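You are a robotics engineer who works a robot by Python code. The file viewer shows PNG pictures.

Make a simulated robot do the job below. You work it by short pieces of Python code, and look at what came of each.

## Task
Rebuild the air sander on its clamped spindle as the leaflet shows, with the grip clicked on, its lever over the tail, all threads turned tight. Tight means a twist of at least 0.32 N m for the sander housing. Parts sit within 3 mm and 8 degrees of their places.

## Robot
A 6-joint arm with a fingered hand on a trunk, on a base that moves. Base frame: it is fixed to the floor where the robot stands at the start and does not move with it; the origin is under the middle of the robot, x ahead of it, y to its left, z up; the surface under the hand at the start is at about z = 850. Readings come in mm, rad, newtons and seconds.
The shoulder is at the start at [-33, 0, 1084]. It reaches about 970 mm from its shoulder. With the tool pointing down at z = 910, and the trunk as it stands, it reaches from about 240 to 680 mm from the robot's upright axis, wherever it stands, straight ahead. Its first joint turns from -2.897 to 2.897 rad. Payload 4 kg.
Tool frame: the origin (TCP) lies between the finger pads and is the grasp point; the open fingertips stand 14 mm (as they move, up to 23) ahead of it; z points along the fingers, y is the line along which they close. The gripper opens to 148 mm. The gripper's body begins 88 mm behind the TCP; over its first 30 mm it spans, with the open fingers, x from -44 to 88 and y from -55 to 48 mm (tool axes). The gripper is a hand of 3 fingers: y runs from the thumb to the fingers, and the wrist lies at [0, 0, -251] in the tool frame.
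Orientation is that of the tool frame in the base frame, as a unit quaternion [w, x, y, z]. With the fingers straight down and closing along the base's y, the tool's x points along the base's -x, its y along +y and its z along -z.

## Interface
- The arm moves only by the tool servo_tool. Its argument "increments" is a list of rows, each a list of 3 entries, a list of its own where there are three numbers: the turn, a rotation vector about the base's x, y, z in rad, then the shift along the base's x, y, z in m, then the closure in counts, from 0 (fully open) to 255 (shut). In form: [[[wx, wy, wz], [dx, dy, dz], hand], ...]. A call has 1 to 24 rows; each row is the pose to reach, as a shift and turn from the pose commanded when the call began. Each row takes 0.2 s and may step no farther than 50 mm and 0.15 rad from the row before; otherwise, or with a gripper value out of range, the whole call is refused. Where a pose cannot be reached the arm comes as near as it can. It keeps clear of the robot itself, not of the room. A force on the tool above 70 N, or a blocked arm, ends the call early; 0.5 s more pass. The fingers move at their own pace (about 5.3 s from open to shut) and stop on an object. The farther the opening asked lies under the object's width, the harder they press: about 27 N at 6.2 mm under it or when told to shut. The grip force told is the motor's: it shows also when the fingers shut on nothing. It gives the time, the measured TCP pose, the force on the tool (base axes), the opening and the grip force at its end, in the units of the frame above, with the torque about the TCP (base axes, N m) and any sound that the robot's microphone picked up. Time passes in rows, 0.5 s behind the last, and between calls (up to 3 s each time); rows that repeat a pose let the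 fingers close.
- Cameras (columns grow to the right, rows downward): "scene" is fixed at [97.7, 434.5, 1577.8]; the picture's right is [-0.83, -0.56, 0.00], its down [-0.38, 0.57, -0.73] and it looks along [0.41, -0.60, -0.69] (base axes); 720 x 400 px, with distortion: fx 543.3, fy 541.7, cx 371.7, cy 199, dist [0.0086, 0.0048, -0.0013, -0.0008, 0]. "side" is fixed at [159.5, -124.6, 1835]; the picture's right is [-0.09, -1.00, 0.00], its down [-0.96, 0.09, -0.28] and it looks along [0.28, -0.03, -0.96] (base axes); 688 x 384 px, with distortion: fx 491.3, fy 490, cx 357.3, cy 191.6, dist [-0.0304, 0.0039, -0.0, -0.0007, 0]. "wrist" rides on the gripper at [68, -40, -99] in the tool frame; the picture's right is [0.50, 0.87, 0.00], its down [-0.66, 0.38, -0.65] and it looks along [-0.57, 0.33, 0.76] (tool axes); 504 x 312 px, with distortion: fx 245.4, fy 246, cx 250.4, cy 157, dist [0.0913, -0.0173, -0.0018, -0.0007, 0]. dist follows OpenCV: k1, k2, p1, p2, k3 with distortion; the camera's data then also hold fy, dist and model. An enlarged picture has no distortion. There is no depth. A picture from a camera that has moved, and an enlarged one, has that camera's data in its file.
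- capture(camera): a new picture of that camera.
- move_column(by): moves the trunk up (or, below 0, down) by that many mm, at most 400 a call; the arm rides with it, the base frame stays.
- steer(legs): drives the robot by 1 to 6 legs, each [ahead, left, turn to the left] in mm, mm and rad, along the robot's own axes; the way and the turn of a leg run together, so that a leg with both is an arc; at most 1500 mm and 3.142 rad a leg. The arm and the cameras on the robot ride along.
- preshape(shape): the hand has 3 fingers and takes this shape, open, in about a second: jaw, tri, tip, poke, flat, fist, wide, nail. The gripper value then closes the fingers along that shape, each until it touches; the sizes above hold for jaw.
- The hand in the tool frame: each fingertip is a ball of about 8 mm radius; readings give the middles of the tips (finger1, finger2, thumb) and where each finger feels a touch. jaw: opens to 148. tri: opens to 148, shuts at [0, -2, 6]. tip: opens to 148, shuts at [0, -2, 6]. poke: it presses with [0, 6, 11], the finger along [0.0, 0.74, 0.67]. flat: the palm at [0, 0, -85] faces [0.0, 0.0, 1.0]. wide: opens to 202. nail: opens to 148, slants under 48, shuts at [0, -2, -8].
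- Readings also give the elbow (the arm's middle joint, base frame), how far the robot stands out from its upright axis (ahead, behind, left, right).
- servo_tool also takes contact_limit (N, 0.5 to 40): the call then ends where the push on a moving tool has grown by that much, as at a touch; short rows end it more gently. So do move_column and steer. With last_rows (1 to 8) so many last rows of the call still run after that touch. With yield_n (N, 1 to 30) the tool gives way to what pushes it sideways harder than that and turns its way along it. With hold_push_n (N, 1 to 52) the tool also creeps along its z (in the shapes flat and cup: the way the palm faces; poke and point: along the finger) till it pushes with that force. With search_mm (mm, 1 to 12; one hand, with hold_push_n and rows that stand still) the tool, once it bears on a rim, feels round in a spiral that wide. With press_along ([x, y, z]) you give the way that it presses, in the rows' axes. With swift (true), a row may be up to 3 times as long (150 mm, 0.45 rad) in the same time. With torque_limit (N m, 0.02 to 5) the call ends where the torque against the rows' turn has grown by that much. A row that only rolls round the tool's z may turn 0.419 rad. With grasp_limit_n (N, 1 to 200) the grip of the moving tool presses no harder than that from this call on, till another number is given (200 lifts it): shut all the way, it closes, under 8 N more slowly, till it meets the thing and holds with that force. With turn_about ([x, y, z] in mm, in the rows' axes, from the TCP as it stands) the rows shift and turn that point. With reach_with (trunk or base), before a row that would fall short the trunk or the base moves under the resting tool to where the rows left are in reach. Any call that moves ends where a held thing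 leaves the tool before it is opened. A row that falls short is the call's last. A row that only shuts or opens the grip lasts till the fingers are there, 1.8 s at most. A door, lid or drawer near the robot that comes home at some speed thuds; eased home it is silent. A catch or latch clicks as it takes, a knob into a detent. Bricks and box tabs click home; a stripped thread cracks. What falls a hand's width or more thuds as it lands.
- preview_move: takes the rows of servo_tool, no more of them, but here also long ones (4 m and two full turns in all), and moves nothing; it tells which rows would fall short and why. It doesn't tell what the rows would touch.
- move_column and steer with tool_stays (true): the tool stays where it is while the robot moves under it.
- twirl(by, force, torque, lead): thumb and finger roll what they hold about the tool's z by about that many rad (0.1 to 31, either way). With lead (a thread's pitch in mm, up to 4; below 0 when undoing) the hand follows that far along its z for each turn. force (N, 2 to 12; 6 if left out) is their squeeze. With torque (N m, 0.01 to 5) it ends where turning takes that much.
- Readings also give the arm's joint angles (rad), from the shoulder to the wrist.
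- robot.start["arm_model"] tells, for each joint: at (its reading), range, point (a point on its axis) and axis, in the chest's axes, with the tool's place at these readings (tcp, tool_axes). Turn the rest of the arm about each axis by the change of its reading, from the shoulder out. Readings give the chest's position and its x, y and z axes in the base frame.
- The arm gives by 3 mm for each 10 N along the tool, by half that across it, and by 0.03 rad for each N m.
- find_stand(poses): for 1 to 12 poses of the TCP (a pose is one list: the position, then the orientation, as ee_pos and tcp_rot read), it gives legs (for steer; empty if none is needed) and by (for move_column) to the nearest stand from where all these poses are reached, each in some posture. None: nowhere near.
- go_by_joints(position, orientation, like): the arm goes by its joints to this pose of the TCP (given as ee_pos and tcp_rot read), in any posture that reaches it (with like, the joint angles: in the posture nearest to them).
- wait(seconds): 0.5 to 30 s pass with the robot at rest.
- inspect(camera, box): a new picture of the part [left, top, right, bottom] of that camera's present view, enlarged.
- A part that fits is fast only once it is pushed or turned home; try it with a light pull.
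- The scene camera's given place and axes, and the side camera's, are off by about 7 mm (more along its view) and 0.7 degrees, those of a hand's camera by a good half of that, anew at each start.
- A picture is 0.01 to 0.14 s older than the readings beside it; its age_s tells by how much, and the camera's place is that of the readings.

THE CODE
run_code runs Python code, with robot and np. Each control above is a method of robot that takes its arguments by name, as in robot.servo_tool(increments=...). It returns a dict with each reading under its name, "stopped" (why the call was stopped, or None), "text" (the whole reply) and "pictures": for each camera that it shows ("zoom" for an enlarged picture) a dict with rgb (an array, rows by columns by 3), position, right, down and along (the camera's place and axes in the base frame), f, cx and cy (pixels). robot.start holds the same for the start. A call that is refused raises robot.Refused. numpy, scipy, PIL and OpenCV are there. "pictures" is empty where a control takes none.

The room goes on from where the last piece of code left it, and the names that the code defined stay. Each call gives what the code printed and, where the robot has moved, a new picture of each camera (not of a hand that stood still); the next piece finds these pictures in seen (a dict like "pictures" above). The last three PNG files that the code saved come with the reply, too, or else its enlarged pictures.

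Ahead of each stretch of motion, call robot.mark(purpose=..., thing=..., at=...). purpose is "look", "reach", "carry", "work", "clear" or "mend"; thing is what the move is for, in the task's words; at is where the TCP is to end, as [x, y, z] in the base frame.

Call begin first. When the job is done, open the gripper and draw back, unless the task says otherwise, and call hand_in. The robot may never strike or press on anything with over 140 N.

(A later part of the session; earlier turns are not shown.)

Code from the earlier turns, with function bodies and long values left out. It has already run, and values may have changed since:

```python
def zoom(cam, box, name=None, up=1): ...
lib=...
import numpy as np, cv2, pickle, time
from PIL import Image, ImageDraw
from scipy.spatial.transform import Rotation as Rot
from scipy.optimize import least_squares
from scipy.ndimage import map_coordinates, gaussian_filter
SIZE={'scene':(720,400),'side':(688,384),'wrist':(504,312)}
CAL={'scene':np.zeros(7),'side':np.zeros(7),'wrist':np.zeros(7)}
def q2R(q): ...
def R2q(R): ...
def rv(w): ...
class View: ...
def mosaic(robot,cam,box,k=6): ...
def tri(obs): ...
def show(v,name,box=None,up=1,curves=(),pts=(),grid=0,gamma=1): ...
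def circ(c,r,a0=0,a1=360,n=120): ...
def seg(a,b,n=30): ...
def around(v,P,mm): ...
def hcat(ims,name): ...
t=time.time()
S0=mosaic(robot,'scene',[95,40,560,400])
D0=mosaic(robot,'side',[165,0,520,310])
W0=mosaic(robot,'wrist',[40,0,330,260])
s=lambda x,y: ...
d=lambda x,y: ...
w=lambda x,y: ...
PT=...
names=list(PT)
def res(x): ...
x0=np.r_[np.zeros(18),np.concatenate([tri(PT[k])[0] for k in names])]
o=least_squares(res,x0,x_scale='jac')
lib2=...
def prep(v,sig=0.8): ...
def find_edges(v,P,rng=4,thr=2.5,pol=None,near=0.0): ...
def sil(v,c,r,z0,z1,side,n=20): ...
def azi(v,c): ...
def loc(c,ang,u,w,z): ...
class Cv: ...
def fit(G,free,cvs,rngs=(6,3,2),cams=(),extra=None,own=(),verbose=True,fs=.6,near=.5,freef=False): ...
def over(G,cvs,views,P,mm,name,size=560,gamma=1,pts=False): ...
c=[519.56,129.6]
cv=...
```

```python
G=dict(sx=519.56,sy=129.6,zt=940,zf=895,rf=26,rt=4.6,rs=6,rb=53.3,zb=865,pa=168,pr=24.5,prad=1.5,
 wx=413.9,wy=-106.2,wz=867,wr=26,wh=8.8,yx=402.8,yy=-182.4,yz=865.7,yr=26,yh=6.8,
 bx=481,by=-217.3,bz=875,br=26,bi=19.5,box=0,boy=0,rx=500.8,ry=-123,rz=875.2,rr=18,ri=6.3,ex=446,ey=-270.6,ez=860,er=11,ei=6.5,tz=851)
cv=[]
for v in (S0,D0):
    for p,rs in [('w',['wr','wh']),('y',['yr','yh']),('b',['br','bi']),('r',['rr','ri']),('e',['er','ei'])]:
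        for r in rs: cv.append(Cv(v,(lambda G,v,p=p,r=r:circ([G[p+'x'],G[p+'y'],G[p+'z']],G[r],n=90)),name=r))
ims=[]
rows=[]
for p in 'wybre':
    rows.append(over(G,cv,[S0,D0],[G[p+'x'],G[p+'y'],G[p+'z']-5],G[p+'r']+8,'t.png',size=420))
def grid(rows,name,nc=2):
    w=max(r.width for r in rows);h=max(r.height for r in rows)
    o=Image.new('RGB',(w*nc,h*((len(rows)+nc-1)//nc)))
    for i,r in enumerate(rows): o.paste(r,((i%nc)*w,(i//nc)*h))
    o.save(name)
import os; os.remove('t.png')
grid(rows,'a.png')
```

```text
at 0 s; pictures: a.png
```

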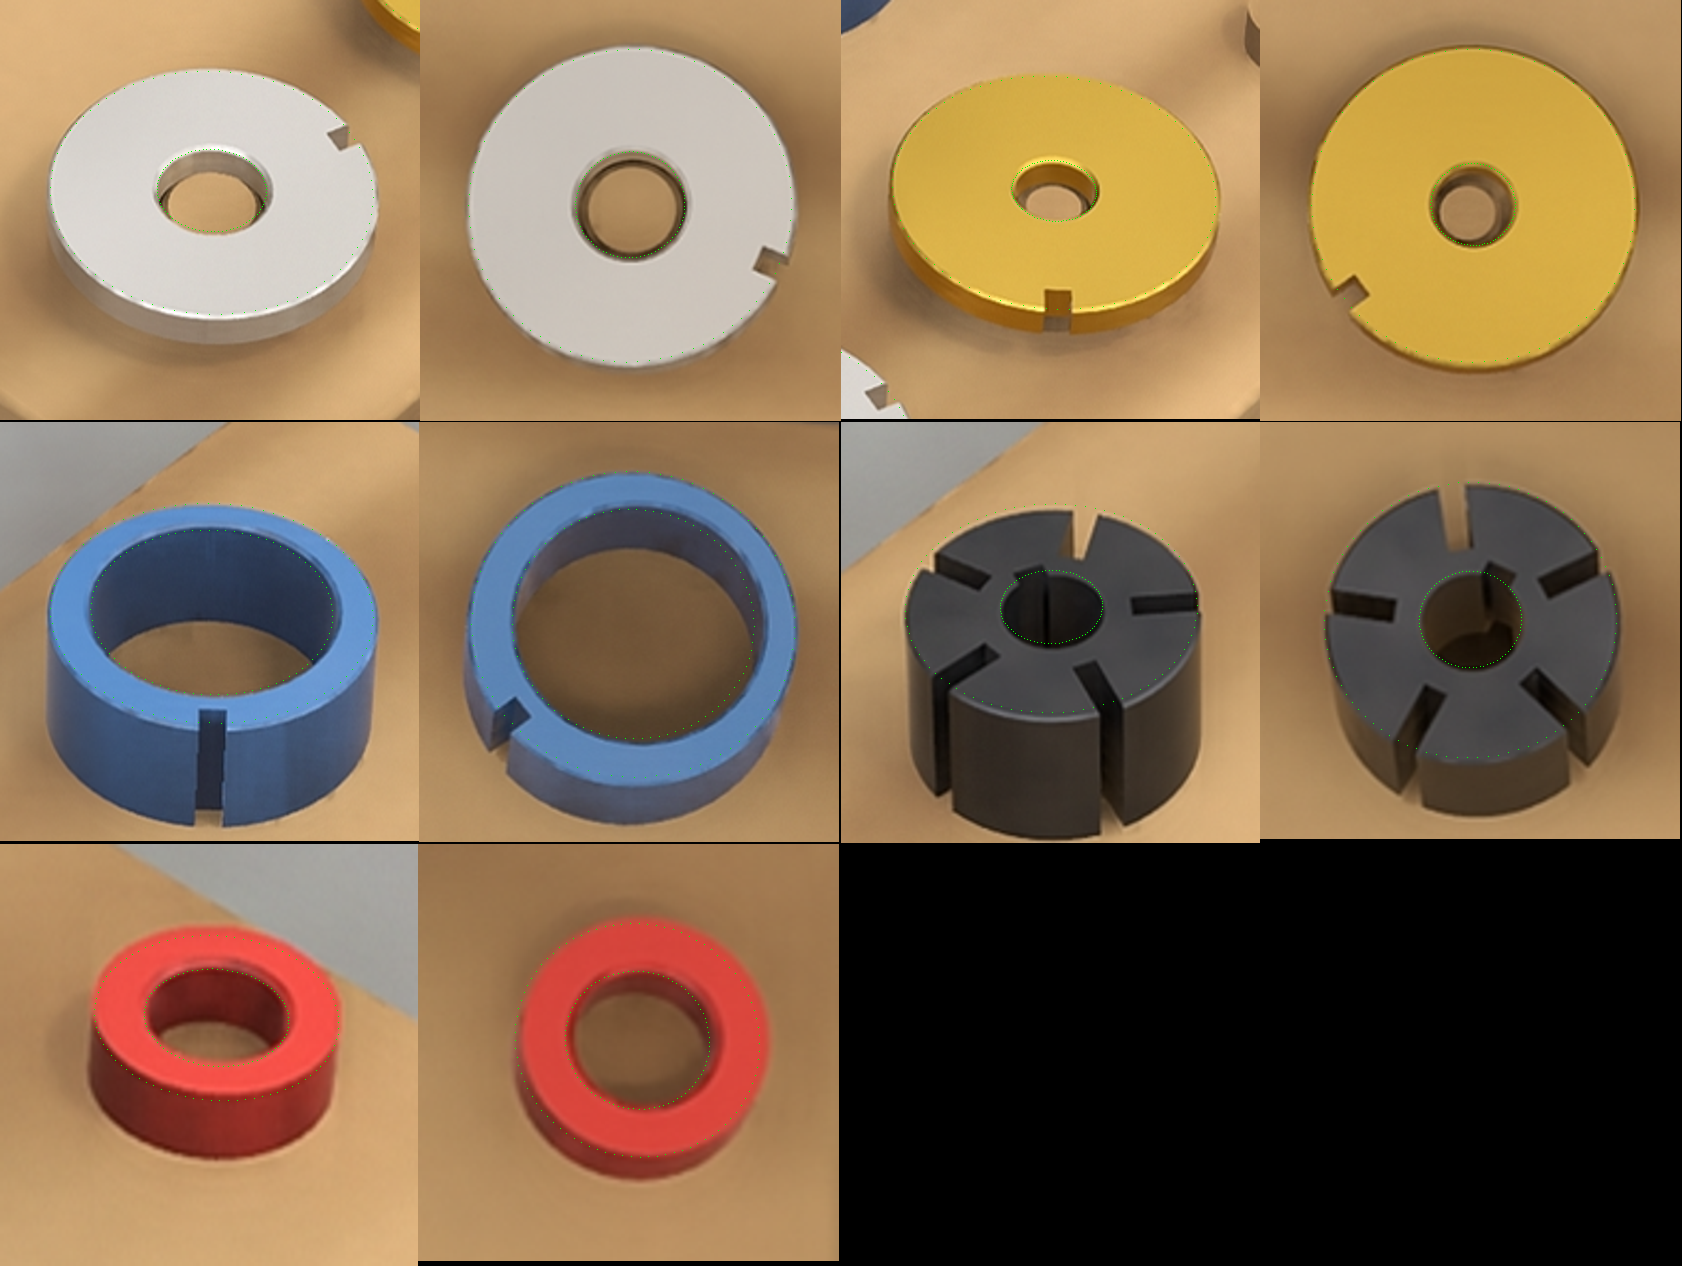

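```python
lib3=r'''
def Rz(deg): return rv([0,0,np.radians(deg)])
def world(p):
    def T(G,v):
        R=Rz(G.get(p+'a',0))
        if p+'tx' in G: R=rv(np.radians([G[p+'tx'],G[p+'ty'],0]))@R
        return R,np.array([G[p+'x'],G[p+'y'],G[p+'z']])
    return T
RD=np.diag([-1.,1,-1])
def inhand(p):
    def T(G,v):
        R,t=world(p)(G,v); Rt=q2R(v.st['tcp_rot'])@RD
        D=rv(v.own[:3])
        return D@Rt@R,np.array(v.st['ee_pos'])+D@Rt@t+v.own[3:]
    return T
def val(G,k): return k(G) if callable(k) else (G[k] if isinstance(k,str) else k)
def lcam(T,G,v):
    R,t=T(G,v); return R,t,(v.pose()[1]-t)@R
def arc(T,r,z,which,span=80,n=40):
    def fn(G,v):
        R,t,c=lcam(T,G,v); a=np.degrees(np.arctan2(c[1],c[0]))+(180 if which=='far' else 0)
        return circ([0,0,val(G,z)],val(G,r),a-span,a+span,n)@R.T+t
    return fn
def side(T,r,z0,z1,sg,n=12,at=(0,0)):
    def fn(G,v):
        R,t,c=lcam(T,G,v); o=np.array([val(G,at[0]),val(G,at[1])]); c=c[:2]-o; rr=val(G,r); a=np.arctan2(c[1],c[0])+sg*np.arccos(min(1,rr/np.hypot(*c)))
        p=o+rr*np.array([np.cos(a),np.sin(a)]); return seg([*p,val(G,z0)],[*p,val(G,z1)],n)@R.T+t
    return fn
def line(T,f,n=8):
    def fn(G,v):
        R,t=T(G,v); a,b=f(G); return seg(a,b,n)@R.T+t
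    return fn
def cyl(v,T,r,h,name,ch=.4,top=False):
    o=[Cv(v,arc(T,r,-ch,'far'),name=name+'F'),Cv(v,arc(T,r,lambda G:-val(G,h)+ch,'near'),name=name+'N')]
    for sg in (1,-1): o.append(Cv(v,side(T,r,-1.2,lambda G:-val(G,h)+1.2,sg,n=max(3,int(val(G,h)/2))),name=name+'S'))
    return o
def notch(v,T,r,name):
    o=[Cv(v,line(T,lambda G,s=s:([G['nr']+.7,s*G['nw'],0],[val(G,r)-1,s*G['nw'],0]),5),name=name+'n') for s in (1,-1)]
    return o+[Cv(v,line(T,lambda G:([G['nr'],-1.3,0],[G['nr'],1.3,0]),4),name=name+'nb')]
def slots(v,T,name='sl',key=True):
    o=[]
    for k in range(5):
        A=Rz(36+72*k)
        o+=[Cv(v,line(T,lambda G,s=s,A=A:(A@[G['slr']+.8,s*G['slw'],0],A@[G['rr']-1.2,s*G['slw'],0]),8),name=name) for s in (1,-1)]
        o.append(Cv(v,line(T,lambda G,A=A:(A@[G['slr'],-.8,0],A@[G['slr'],.8,0]),3),name=name+'b'))
    return o
def vane(v,T,name,zlow=-12):
    o=[]
    R,t,c=lcam(T,G,v); sx,sy=np.sign(c[0]),np.sign(c[1])
    for s in (1,-1):
        o.append(Cv(v,line(T,lambda G,s=s:([-G['vw']+.7,s*G['vt'],0],[G['vw']-.7,s*G['vt'],0]),8),name=name+'t'))
        o.append(Cv(v,line(T,lambda G,s=s:([s*G['vw'],-.5,0],[s*G['vw'],.5,0]),3),name=name+'e'))
        o.append(Cv(v,line(T,lambda G,s=s:([s*sx*G['vw'],-s*sy*G['vt'],-1],[s*sx*G['vw'],-s*sy*G['vt'],zlow]),10),name=name+'v'))
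    return o
def TS(G,v): return Rz(G['pa']),np.array([G['sx'],G['sy'],0])
def spindle(v,lo=902,pinlo=897,flange=True,top=True,pin=True):
    o=[Cv(v,arc(TS,'rb','zb','near',178,140),name='blk',pol=(-1,-1,.3) if False else None,thr=10)]
    if top:
        o+=[Cv(v,arc(TS,'rt','zt','near',178,30),name='top',thr=1.5)]
        o+=[Cv(v,side(TS,'rs',lo,lambda G:G['zt']-3,s,14),name='sh') for s in (1,-1)]
    if pin: o+=[Cv(v,side(TS,'prad',pinlo,lambda G:G['zt']-11.5,s,14,at=('pr',0)),name='pin') for s in (1,-1)]
    if flange: o+=[Cv(v,arc(TS,'rf','zf','near',120,50),name='fl',thr=1.2)]
    return o
def grid(rows,name,nc=2):
    w=max(r.width for r in rows);h=max(r.height for r in rows)
    o=Image.new('RGB',(w*nc,h*((len(rows)+nc-1)//nc)))
    for i,r in enumerate(rows): o.paste(r,((i%nc)*w,(i//nc)*h))
    o.save(name)
def hcat(ims,name):
    h=max(i.height for i in ims); o=Image.new('RGB',(sum(i.width for i in ims),h)); x=0
    for i in ims: o.paste(i,(x,0)); x+=i.width
    if name: o.save(name)
    return o
'''
open('lib3.py','w').write(lib3); exec(lib3)
def ang_of(v,uv,p):
    P=v.onz(np.array(uv),G[p+'z']); return np.degrees(np.arctan2(P[1]-G[p+'y'],P[0]-G[p+'x']))
G.update(wa=ang_of(D0,np.array([657.5,771.5])/.6,'w'),ya=ang_of(D0,np.array([717,788])/.6,'y'),ba=ang_of(D0,np.array([763.5,650.5])/.6,'b'),ra=ang_of(D0,np.array([631,583])/.6,'r')-36)
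G.update(wr=26.5,yr=26.5,br=26.5,wH=6,yH=5,bH=24,rH=23.5,eH=8,nr=22.4,nw=2.1,slr=9.7,slw=1.5,vw=4,vt=1.2,rz=874.3,ez=860.7)
print([G[p+'a'] for p in 'wybr'])
for i in range(5):
    P=np.array([551.05,-21.7,874.3])+(np.array([415.8,5.1,874.3])-np.array([551.05,-21.7,874.3]))*i/4
    G.update({f'v{i}x':P[0],f'v{i}y':P[1],f'v{i}z':874.3,f'v{i}a':78.6})
def traycv(v,parts='wybre'):
    o=[]
    for p in parts:
        T=world(p); o+=cyl(v,T,p+'r',p+'H',p)
        if p in 'wyb': o+=notch(v,T,p+'r',p)
        if p=='r': o+=slots(v,T)
    return o
C0=[]
for v in (S0,D0): C0+=traycv(v)
for v in (S0,D0,W0):
    C0+=spindle(v)
    for i in range(5 if v is not W0 else 3): C0+=vane(v,world(f'v{i}'),f'v{i}')
LP={k:PT[k] for k in ['ll','lr','l1','l2','l3','l4','b1','b3','b4']}
def extra0(G):
    r=[]
    for k,o in LP.items():
        P=tri(o)[0]
        for v,uv in o: r+=list((v.proj(P)-uv)/2)
    r+=[(G[p+'z']-G[p+'H']-G['tz'])/.1 for p in 'bre']+[(G[f'v{i}z']-G['v0z'])/.05 for i in range(1,5)]
    return r
FS=['sx','sy','zt','zf','rf','rt','rs','rb','zb','pa','pr','prad']
FP=[p+k for p in 'wybre' for k in 'xyzrH']+[p+'a' for p in 'wybr']+['nr','nw','slr','slw','tz']
FV=[f'v{i}{k}' for i in range(5) for k in 'xyza']+['vw','vt']
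t=time.time()
fit(G,FS+FP+FV,C0,rngs=(4,2.5,2),cams=['scene','side','wrist'],extra=extra0);print(time.time()-t)
grid([over(G,C0,[S0,D0],[G[p+'x'],G[p+'y'],G[p+'z']-5],G[p+'r']+8,None,size=420) for p in 'wybre'],'a.png')
grid([over(G,C0,[S0,D0,W0],[G[f'v{i}x'],G[f'v{i}y'],866],14,None,size=300) for i in range(5)],'b.png')
```

```text
[np.float64(-118.54306058833768), np.float64(121.53638067456238), np.float64(123.88133337443419), np.float64(-33.56810590127421)]
sx=515.92(2.95) sy=129.29(2.20) zt=942.96(4.37) zf=897.66(4.70) rf=25.65(0.23) rt=4.69(0.05) rs=6.05(0.06) rb=51.54(0.44) zb=868.25(4.92) pa=168.43(0.22) pr=24.49(0.22) prad=1.44(0.03) wx=409.60(2.53) wy=-106.04(2.29) wz=869.49(4.91) wr=26.18(0.23) wH=8.00(0.24) yx=398.14(2.57) yy=-182.02(2.69) yz=868.61(4.93) yr=25.92(0.23) yH=7.31(0.23) bx=475.45(2.95) by=-216.95(2.95) bz=876.53(4.88) br=26.48(0.23) bH=22.68(0.24) rx=495.90(2.96) ry=-123.23(2.45) rz=876.00(4.87) rr=18.16(0.16) rH=22.17(0.22) ex=440.96(2.86) ey=-270.83(3.29) ez=862.61(4.99) er=11.10(0.11) eH=8.85(0.19) wa=-119.62(0.33) ya=121.11(0.31) ba=121.55(0.28) ra=-32.61(0.22) nr=22.37(0.21) nw=2.15(0.05) slr=9.72(0.11) slw=1.53(0.03) tz=853.81(5.04) v0x=546.75(3.19) v0y=-22.45(2.16) v0z=875.22(4.86) v0a=78.50(1.23) v1x=513.01(2.98) v1y=-15.51(2.10) v1z=875.23(4.87) v1a=78.72(1.17) v2x=479.24(2.78) v2y=-8.57(2.05) v2z=875.22(4.86) v2a=78.43(1.09) v3x=445.47(2.61) v3y=-1.63(2.00) v3z=875.22(4.86) v3a=78.71(1.29) v4x=411.70(2.45) v4y=5.32(1.96) v4z=875.23(4.86) v4a=79.36(1.19) vw=3.93(0.04) vt=1.21(0.02)
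scene [-9.828  8.959  3.483 -3.305 -0.297  3.927  0.   ] [0.1   0.24  0.232 2.465 2.423 4.489]
side [ 5.194  0.524  5.261  0.365 -0.11  -3.701  0.   ] [0.161 0.154 0.31  2.516 2.293 4.884]
wrist [ 4.016  2.022  0.448  0.617 -0.666 -1.065  0.   ] [0.129 0.229 0.25  1.867 1.836 2.943]
64.06676459312439
at 0 s; pictures: a.png, b.png
```

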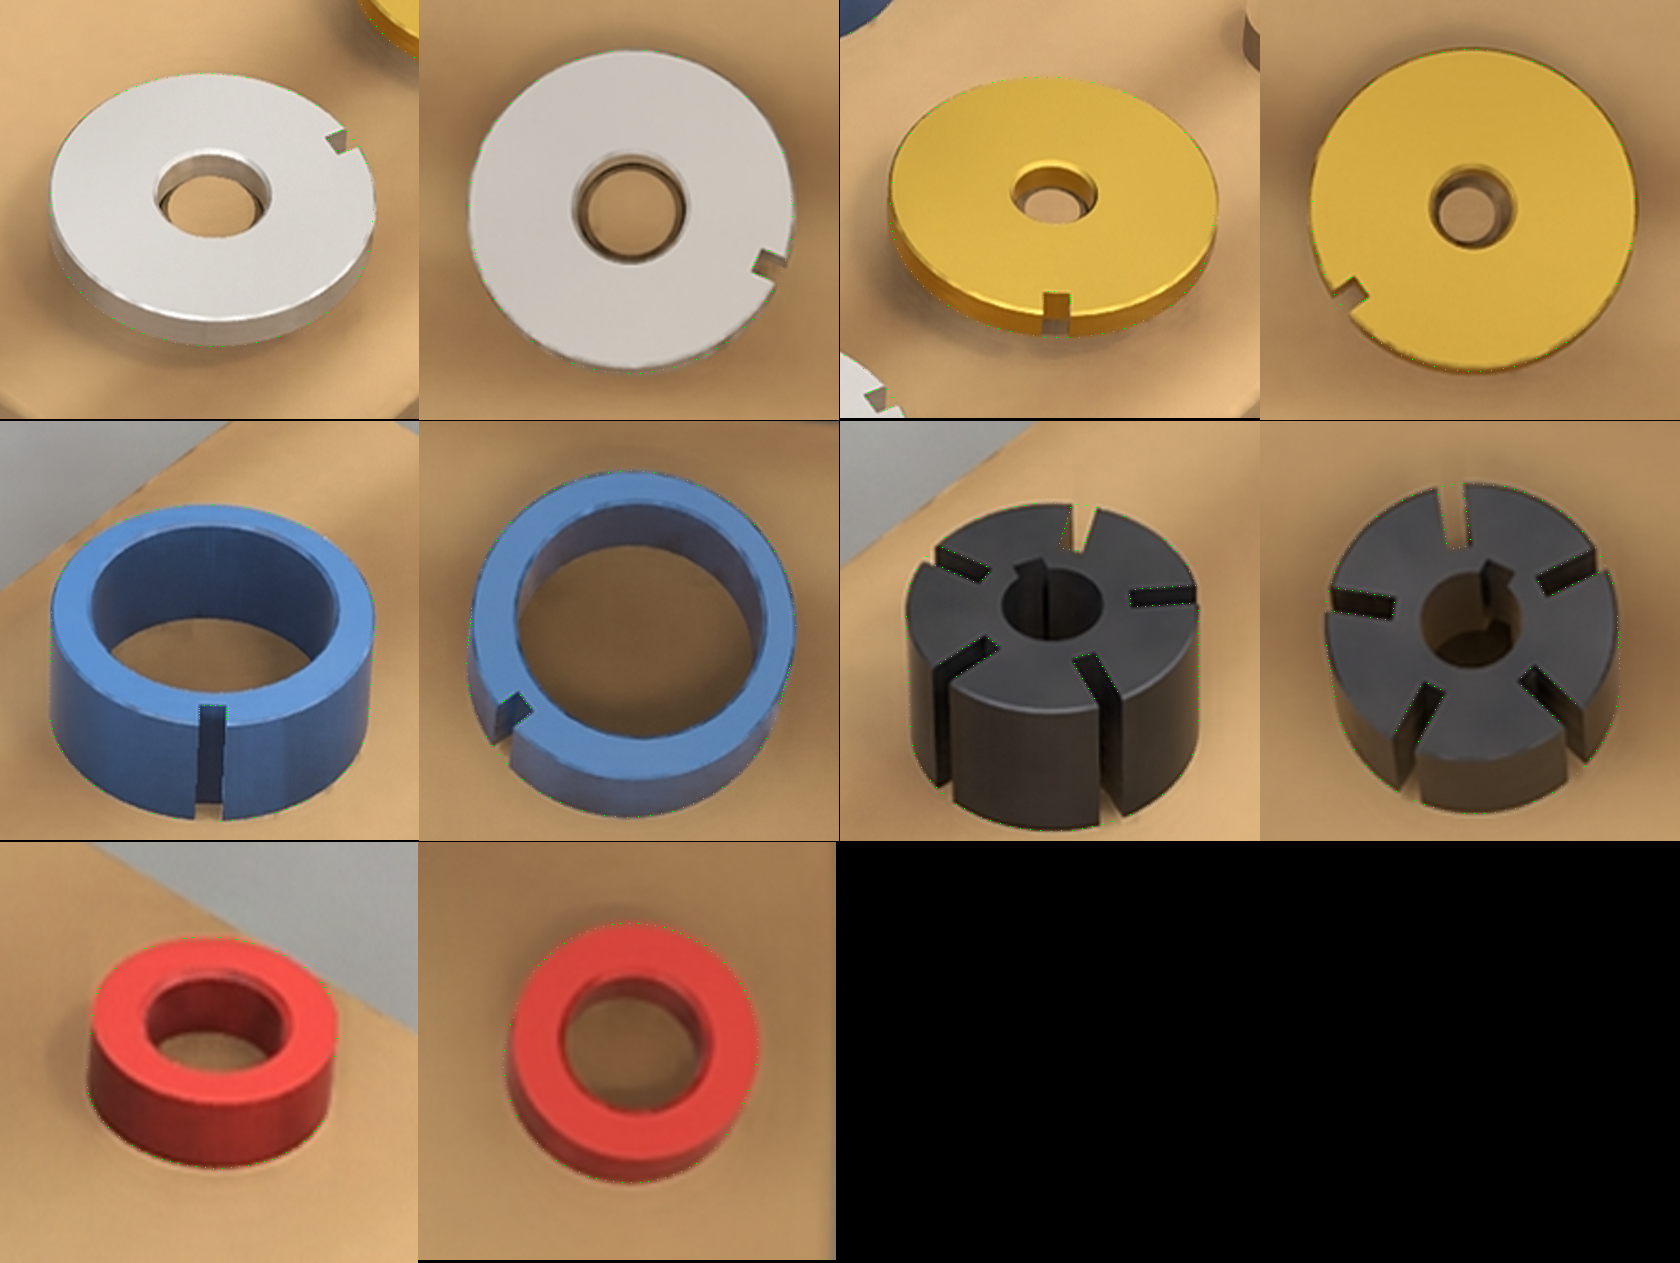

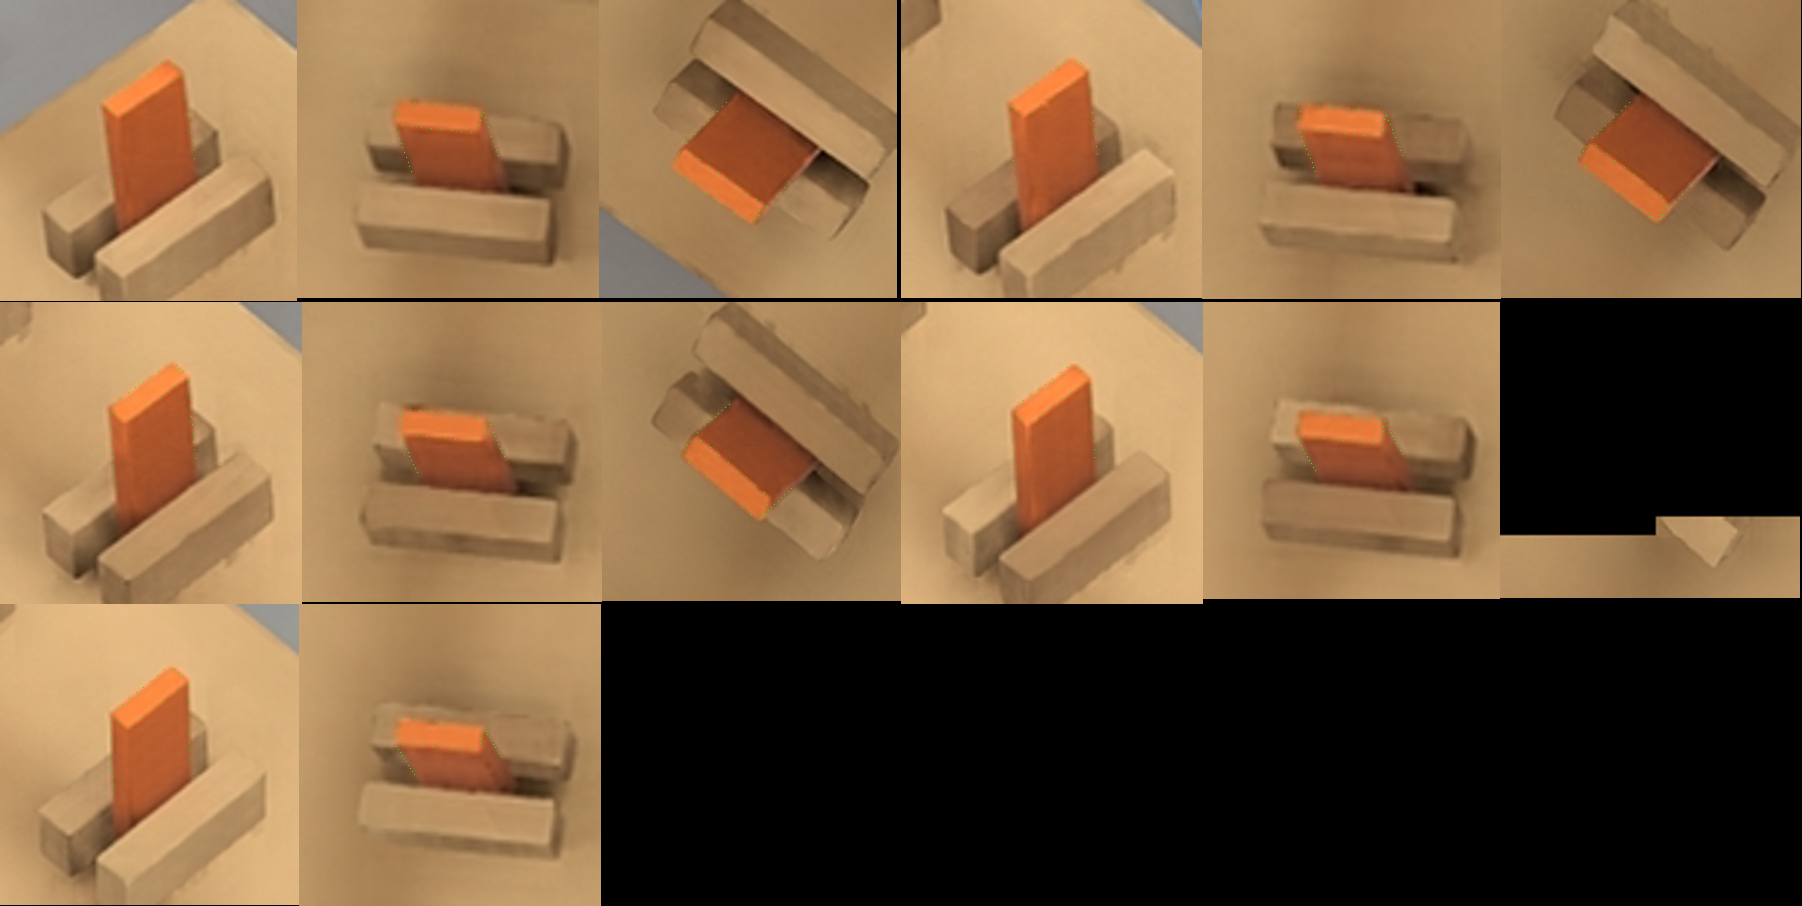

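```python
lib4=r'''
LOG=[]
def Rtool(psi): return Rz(psi)@RD
def yaw_of(st):
    M=q2R(st['tcp_rot'])@RD; return np.degrees(np.arctan2(M[1,0],M[0,0]))
def tilt_of(st):
    z=-q2R(st['tcp_rot'])[:,2]; return np.degrees([-z[1],z[0]])
def cnt(w): return float(np.clip(255*(1-w/148.),0,255))
def rep(r,full=False):
    global ST
    ST={k:v for k,v in r.items() if k!='pictures'}; LOG.append(ST)
    if full: print(r['text']); return r
    print('t',r['time'],'pos',np.array(r['ee_pos']),'yaw %.2f'%yaw_of(r),'tilt',tilt_of(r),'F',r['force'],'T',r['wrist_torque'],'w',r['grip_width'],'ff',r['finger_force'],'stop',r['stopped'])
    print('  tips',np.array(r['fingertips']).tolist(),{k:v for k,v in r.items() if k not in robot.start and k!='pictures'})
    return r
def rounded(pts,rad):
    pts=[np.array(p,float) for p in pts]; out=[pts[0]]
    for i in range(1,len(pts)-1):
        a,b,c=pts[i-1:i+2]; la,lc=np.linalg.norm(b-a),np.linalg.norm(c-b)
        ra=min(rad,la*.5); rc=min(rad,lc*.5)
        p0=b+(a-b)/la*ra; p1=b+(c-b)/lc*rc
        for u in np.linspace(0,1,12): out.append((1-u)**2*p0+2*u*(1-u)*b+u*u*p1)
    out.append(pts[-1]); return np.array(out)
def plan(pts,dpsi=None,psi=None,hand=None,v=36,wv=.125,rad=40,turn=(0,1),hs=(0,.01),level=True,ramp=3,Rend=None,nmin=2):
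    p0=np.array(ST['ee_pos'],float); R0=q2R(ST['tcp_rot']); y0=yaw_of(ST)
    if dpsi is None: dpsi=0 if psi is None else (psi-y0+180)%360-180
    P=rounded([p0]+list(pts),rad); L=np.r_[0,np.cumsum(np.linalg.norm(np.diff(P,axis=0),axis=1)+1e-9)]
    u=np.linspace(0,1,400); Pu=np.stack([np.interp(u*L[-1],L,P[:,i]) for i in range(3)],-1)
    fu=np.clip((u-turn[0])/(turn[1]-turn[0]),0,1)
    Re=Rtool(y0+dpsi) if Rend is None else Rend
    corr=Rot.from_matrix(Re@(Rz(dpsi)@R0).T).as_rotvec() if level else np.zeros(3)
    ang=np.hypot(np.radians(dpsi),np.linalg.norm(corr))
    c=np.r_[0,np.cumsum(np.maximum(L[-1]/399/v,np.diff(fu)*ang/wv))]
    n=nmin
    while True:
        k=np.arange(n); sp=np.minimum(1,np.minimum(k+.6,n-k-.4)/ramp)
        if sp.sum()>=c[-1]: break
        n+=1
    uu=np.interp(np.cumsum(sp)/sp.sum()*c[-1],c,u); out=[]
    h1=HAND if hand is None else hand
    for x in uu:
        f=np.interp(x,u,fu); g=np.clip((x-hs[0])/(hs[1]-hs[0]),0,1)
        out.append((rv(corr*f)@Rz(dpsi*f),np.array([np.interp(x,u,Pu[:,i]) for i in range(3)])-p0,HAND+(h1-HAND)*g))
    return out
def torows(pl,Rb=np.eye(3),pb=np.zeros(3)):
    return [[Rot.from_matrix(R@Rb.T).as_rotvec().tolist(),((p-pb)/1000).tolist(),int(round(h))] for R,p,h in pl]
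def run(pl,full=False,**kw):
    global HAND
    Rb,pb=np.eye(3),np.zeros(3); m=int(np.ceil(len(pl)/24)); k=int(np.ceil(len(pl)/m))
    for i in range(0,len(pl),k):
        ch=pl[i:i+k]; r=rep(robot.servo_tool(increments=torows(ch,Rb,pb),**kw),full); Rb,pb,HAND=ch[-1]
        if r['stopped']: break
    return r
def pix(cam,P):
    p=robot.capture(camera=cam)['pictures'][cam]
    Q=(np.atleast_2d(P)-p['position'])@np.array([p['right'],p['down'],p['along']]).T
    K=np.array([[p['f'],0,p['cx']],[0,p['fy'],p['cy']],[0,0,1]])
    return cv2.projectPoints(Q,np.zeros(3),np.zeros(3),K,np.array(p['dist']))[0][:,0],Q[:,2],p['f']
def snap(cam,P=None,mm=30,box=None,k=6):
    if box is None:
        if P is None: box=[0,0,*SIZE[cam]]
        else:
            uv,z,f=pix(cam,P); s=(mm*f/z)[:,None]; box=[*(uv-s).min(0),*(uv+s).max(0)]
    v=mosaic(robot,cam,box,k); v.st=dict(ST); return v
'''
open('lib4.py','w').write(lib4); exec(lib4)
ST={k:v for k,v in robot.start.items() if k!='pictures'}; HAND=0
W0f=snap('wrist')
tgt=[410,-106,915]
pl=plan([[410,-106,1010],tgt],psi=30.4,hand=cnt(72),rad=60,turn=(0,.8),hs=(0,.5))
print(len(pl)); print(robot.preview_move(increments=torows(pl))['text'])
robot.mark(purpose='reach',thing='white lower end plate',at=tgt)
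r=run(pl,full=True); print(r['tcp_rot'],r['ee_pos'],yaw_of(r),tilt_of(r))
```

```text
12
every row is in reach
fingertips at the last pose, as now bent (base frame): [[329.0, -106.0, 909.0], [451.0, -34.0, 909.0], [452.0, -177.0, 909.0]]
time: 2.9
ee_pos: [411.0, -105.0, 915.3]
tcp_rot: [0.0, -0.262, 0.965, 0.002]
force: [-0.3, -0.2, -0.1]
wrist_torque: [-0.04, -0.04, 0.0]
grip_width: 71.0
finger_force: 0.1
shape: jaw
fingertips: [[38.8, 21.4, 5.5], [-38.1, 21.6, 5.9], [0.1, -43.6, 6.0]]
joint angles: [0.244, 0.305, 0.0, 1.962, 0.065, 0.719, -2.391]
elbow: [165.1, -38.7, 1399.5]
joints allow a turn about the tool's z of: [5.411, -0.524]
trunk travel left (down, up): [-236.0, 80.0]
robot x, y, heading: [-3.1, -2.0, 0.002]
stands out: [467.0, 298.0, 361.0, 260.0]
chest position: [-63.2, -0.2, 1088.5]
chest axes: [[0.9867, 0.0, -0.1627], [0.0, 1.0, 0.0], [0.1627, 0.0, 0.9867]]
[0.0, -0.262, 0.965, 0.002] [411.0, -105.0, 915.3] 30.379458420862534 [0.221 0.06 ]
at 3 s; pictures: scene, wrist, side, 144_zoom.png, 145_zoom.png, 146_zoom.png
```

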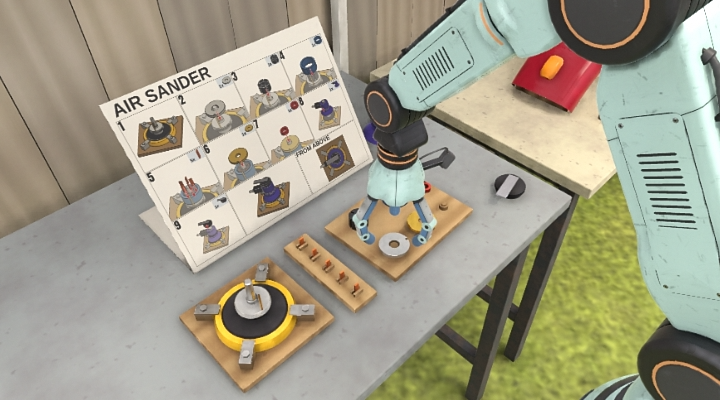

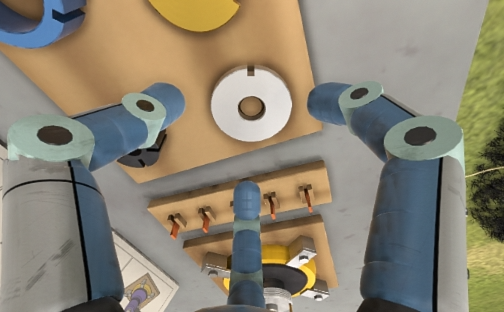

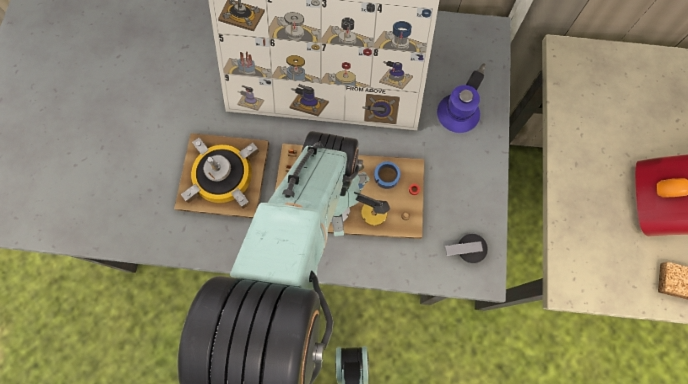

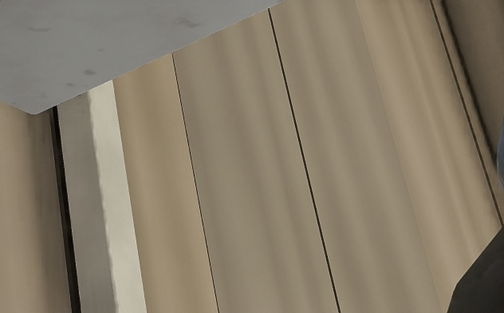

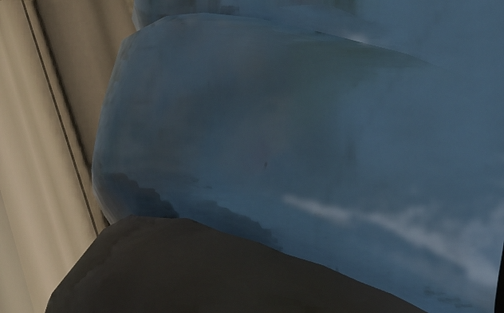

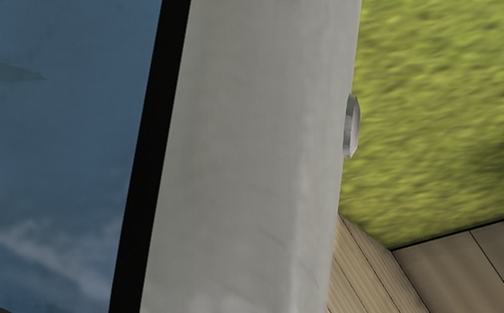

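```python
W1=snap('wrist',box=[0,0,420,312]); S1=snap('scene',box=[335,150,455,275]); D1=snap('side',box=[165,125,280,225])
for v in (W0,W0f,W1):
    Rt=q2R(v.st['tcp_rot']); print(Rt.T@v.R0, (v.t0-v.st['ee_pos'])@Rt, (v.t0-v.st['ee_pos'])@v.R0)
C1=traycv(W1,'wyb')+sum([vane(W1,world(f'v{i}'),f'v{i}') for i in (0,1,3,4)],[])
show(W1,'a.png',up=.7,curves=[c.fn(G,W1) for c in C1]); show(S1,'b.png',up=1.6)
```

```text
[[ 0.5   -0.655 -0.566]
 [ 0.866  0.377  0.328]
 [-0.001 -0.654  0.756]] [  68.4  -39.1 -100. ] [   0.459    5.865 -127.172]
[[ 0.5   -0.655 -0.566]
 [ 0.866  0.377  0.328]
 [-0.001 -0.654  0.756]] [  68.4  -39.1 -100. ] [   0.459    5.865 -127.172]
[[ 0.499 -0.656 -0.566]
 [ 0.866  0.378  0.326]
 [-0.    -0.653  0.757]] [ 69.652 -39.515 -99.926] [   0.553    4.591 -127.972]
at 3 s; pictures: a.png, b.png
```

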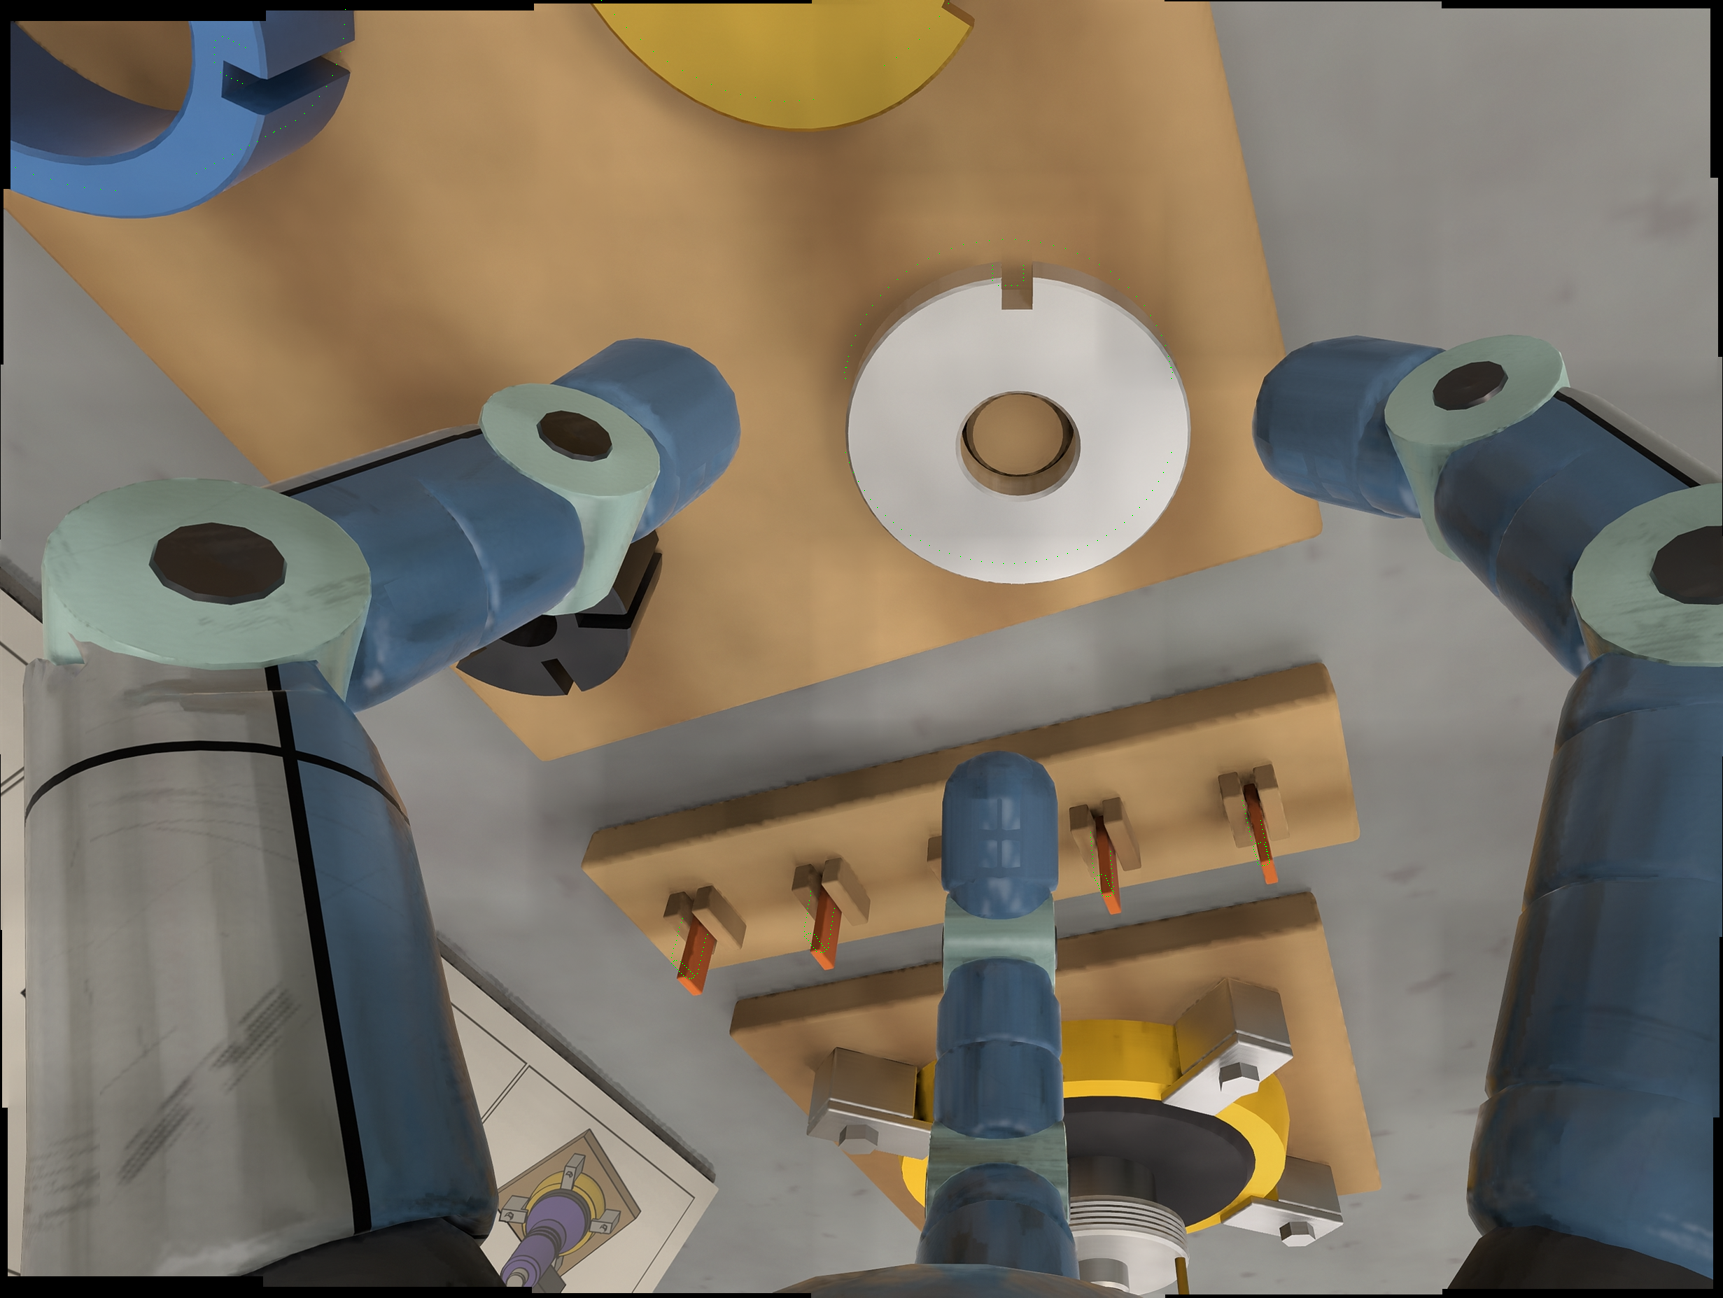

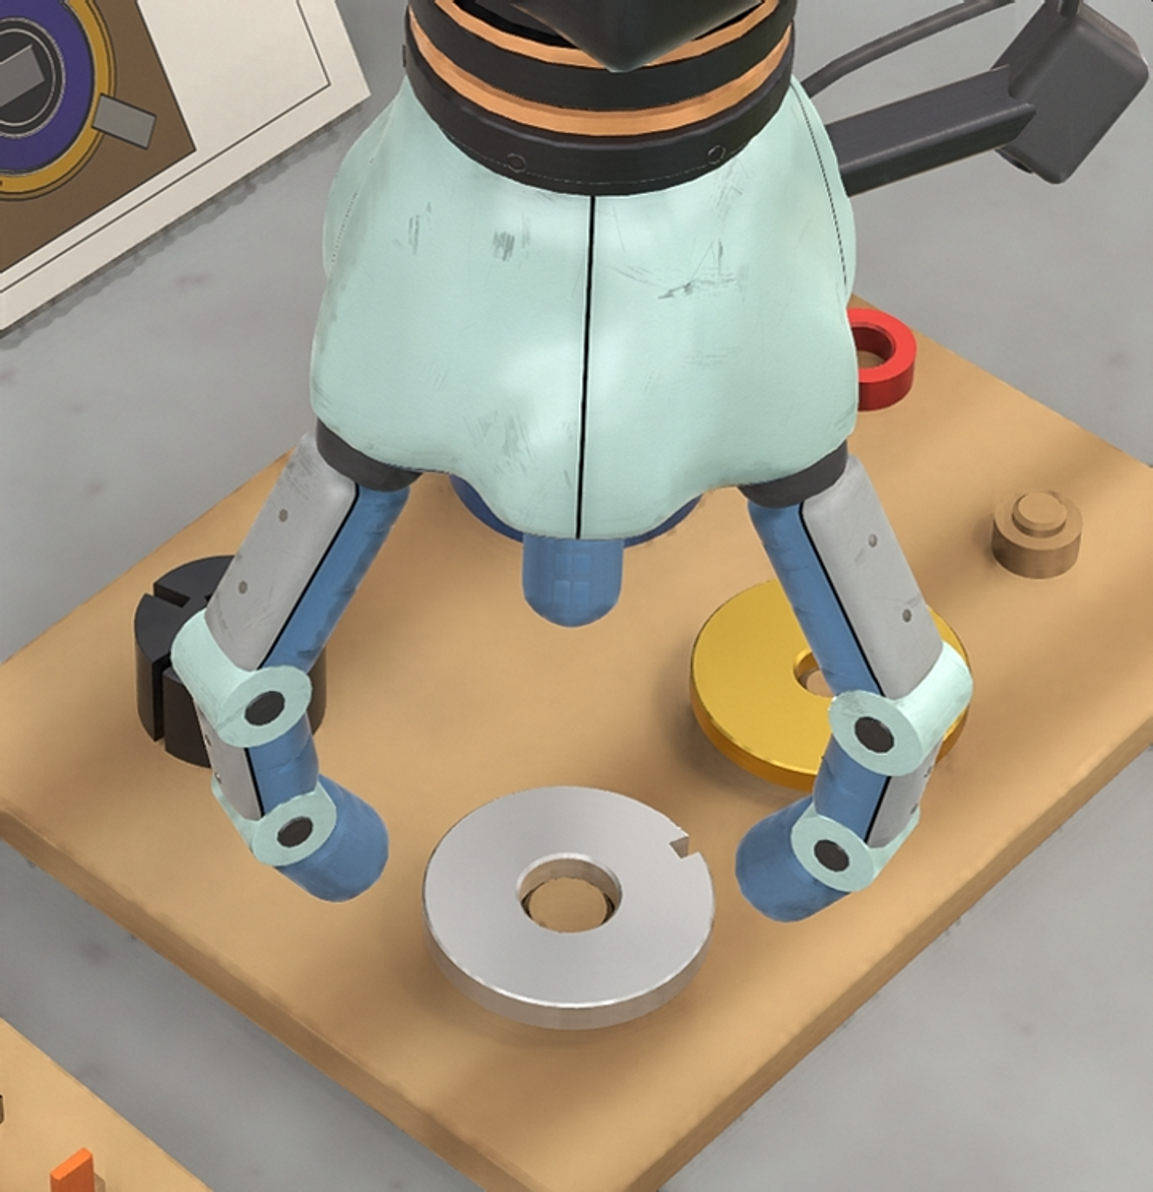

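```python
for i in range(2):
    r=robot.capture(camera='wrist'); print(r['text'], r.keys()); print({k:np.array(v).tolist() for k,v in r['pictures']['wrist'].items() if k!='rgb'})
r=robot.inspect(camera='wrist',box=[200,100,284,152]); print(r['text']); print({k:np.array(v).tolist() for k,v in r['pictures']['zoom'].items() if k!='rgb'})
print({k:np.array(v).tolist() for k,v in seen['wrist'].items() if k!='rgb'})
print(robot.preview_move(increments=[[[0,0,0],[0,0,0],131]]))
show(D1,'a.png')
```

```text
taken dict_keys(['stopped', 'text', 'taken', 'pictures'])
{'position': [371.0, -174.7, 1015.0], 'right': [-0.8689, 0.495, 0.0029], 'down': [0.3757, 0.6556, 0.6551], 'along': [0.3222, 0.5703, -0.7555], 'f': 245.4, 'cx': 250.4, 'cy': 157.0, 'fy': 246.0, 'dist': [0.0913, -0.0173, -0.0018, -0.0007, 0.0], 'model': 'radial', 'age_s': 0.046}
taken dict_keys(['stopped', 'text', 'taken', 'pictures'])
{'position': [371.0, -174.7, 1015.0], 'right': [-0.8689, 0.495, 0.0029], 'down': [0.3757, 0.6556, 0.6551], 'along': [0.3222, 0.5703, -0.7555], 'f': 245.4, 'cx': 250.4, 'cy': 157.0, 'fy': 246.0, 'dist': [0.0913, -0.0173, -0.0018, -0.0007, 0.0], 'model': 'radial', 'age_s': 0.046}
6.02 times; it has an f, cx and cy of its own
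{'position': [371.0, -174.7, 1015.0], 'right': [-0.8689, 0.495, 0.0029], 'down': [0.3757, 0.6556, 0.6551], 'along': [0.3222, 0.5703, -0.7555], 'f': 1477.6, 'cx': 301.8, 'cy': 341.2, 'age_s': 0.046}
{'position': [371.0, -174.7, 1015.0], 'right': [-0.8689, 0.495, 0.0029], 'down': [0.3757, 0.6556, 0.6551], 'along': [0.3222, 0.5703, -0.7555], 'f': 245.4, 'cx': 250.4, 'cy': 157.0, 'fy': 246.0, 'dist': [0.0913, -0.0173, -0.0018, -0.0007, 0.0], 'model': 'radial', 'age_s': 0.046}
{'stopped': None, 'text': 'every row is in reach\nfingertips at the last pose, as now bent (base frame): [[367.0, -106.0, 909.0], [432.0, -68.0, 909.0], [433.0, -144.0, 909.0]]', 'every row is in reach': '', 'fingertips at the last pose, as now bent (base frame)': [[367.0, -106.0, 909.0], [432.0, -68.0, 909.0], [433.0, -144.0, 909.0]], 'pictures': {}}
at 3 s; pictures: scene, wrist, side, a.png
```

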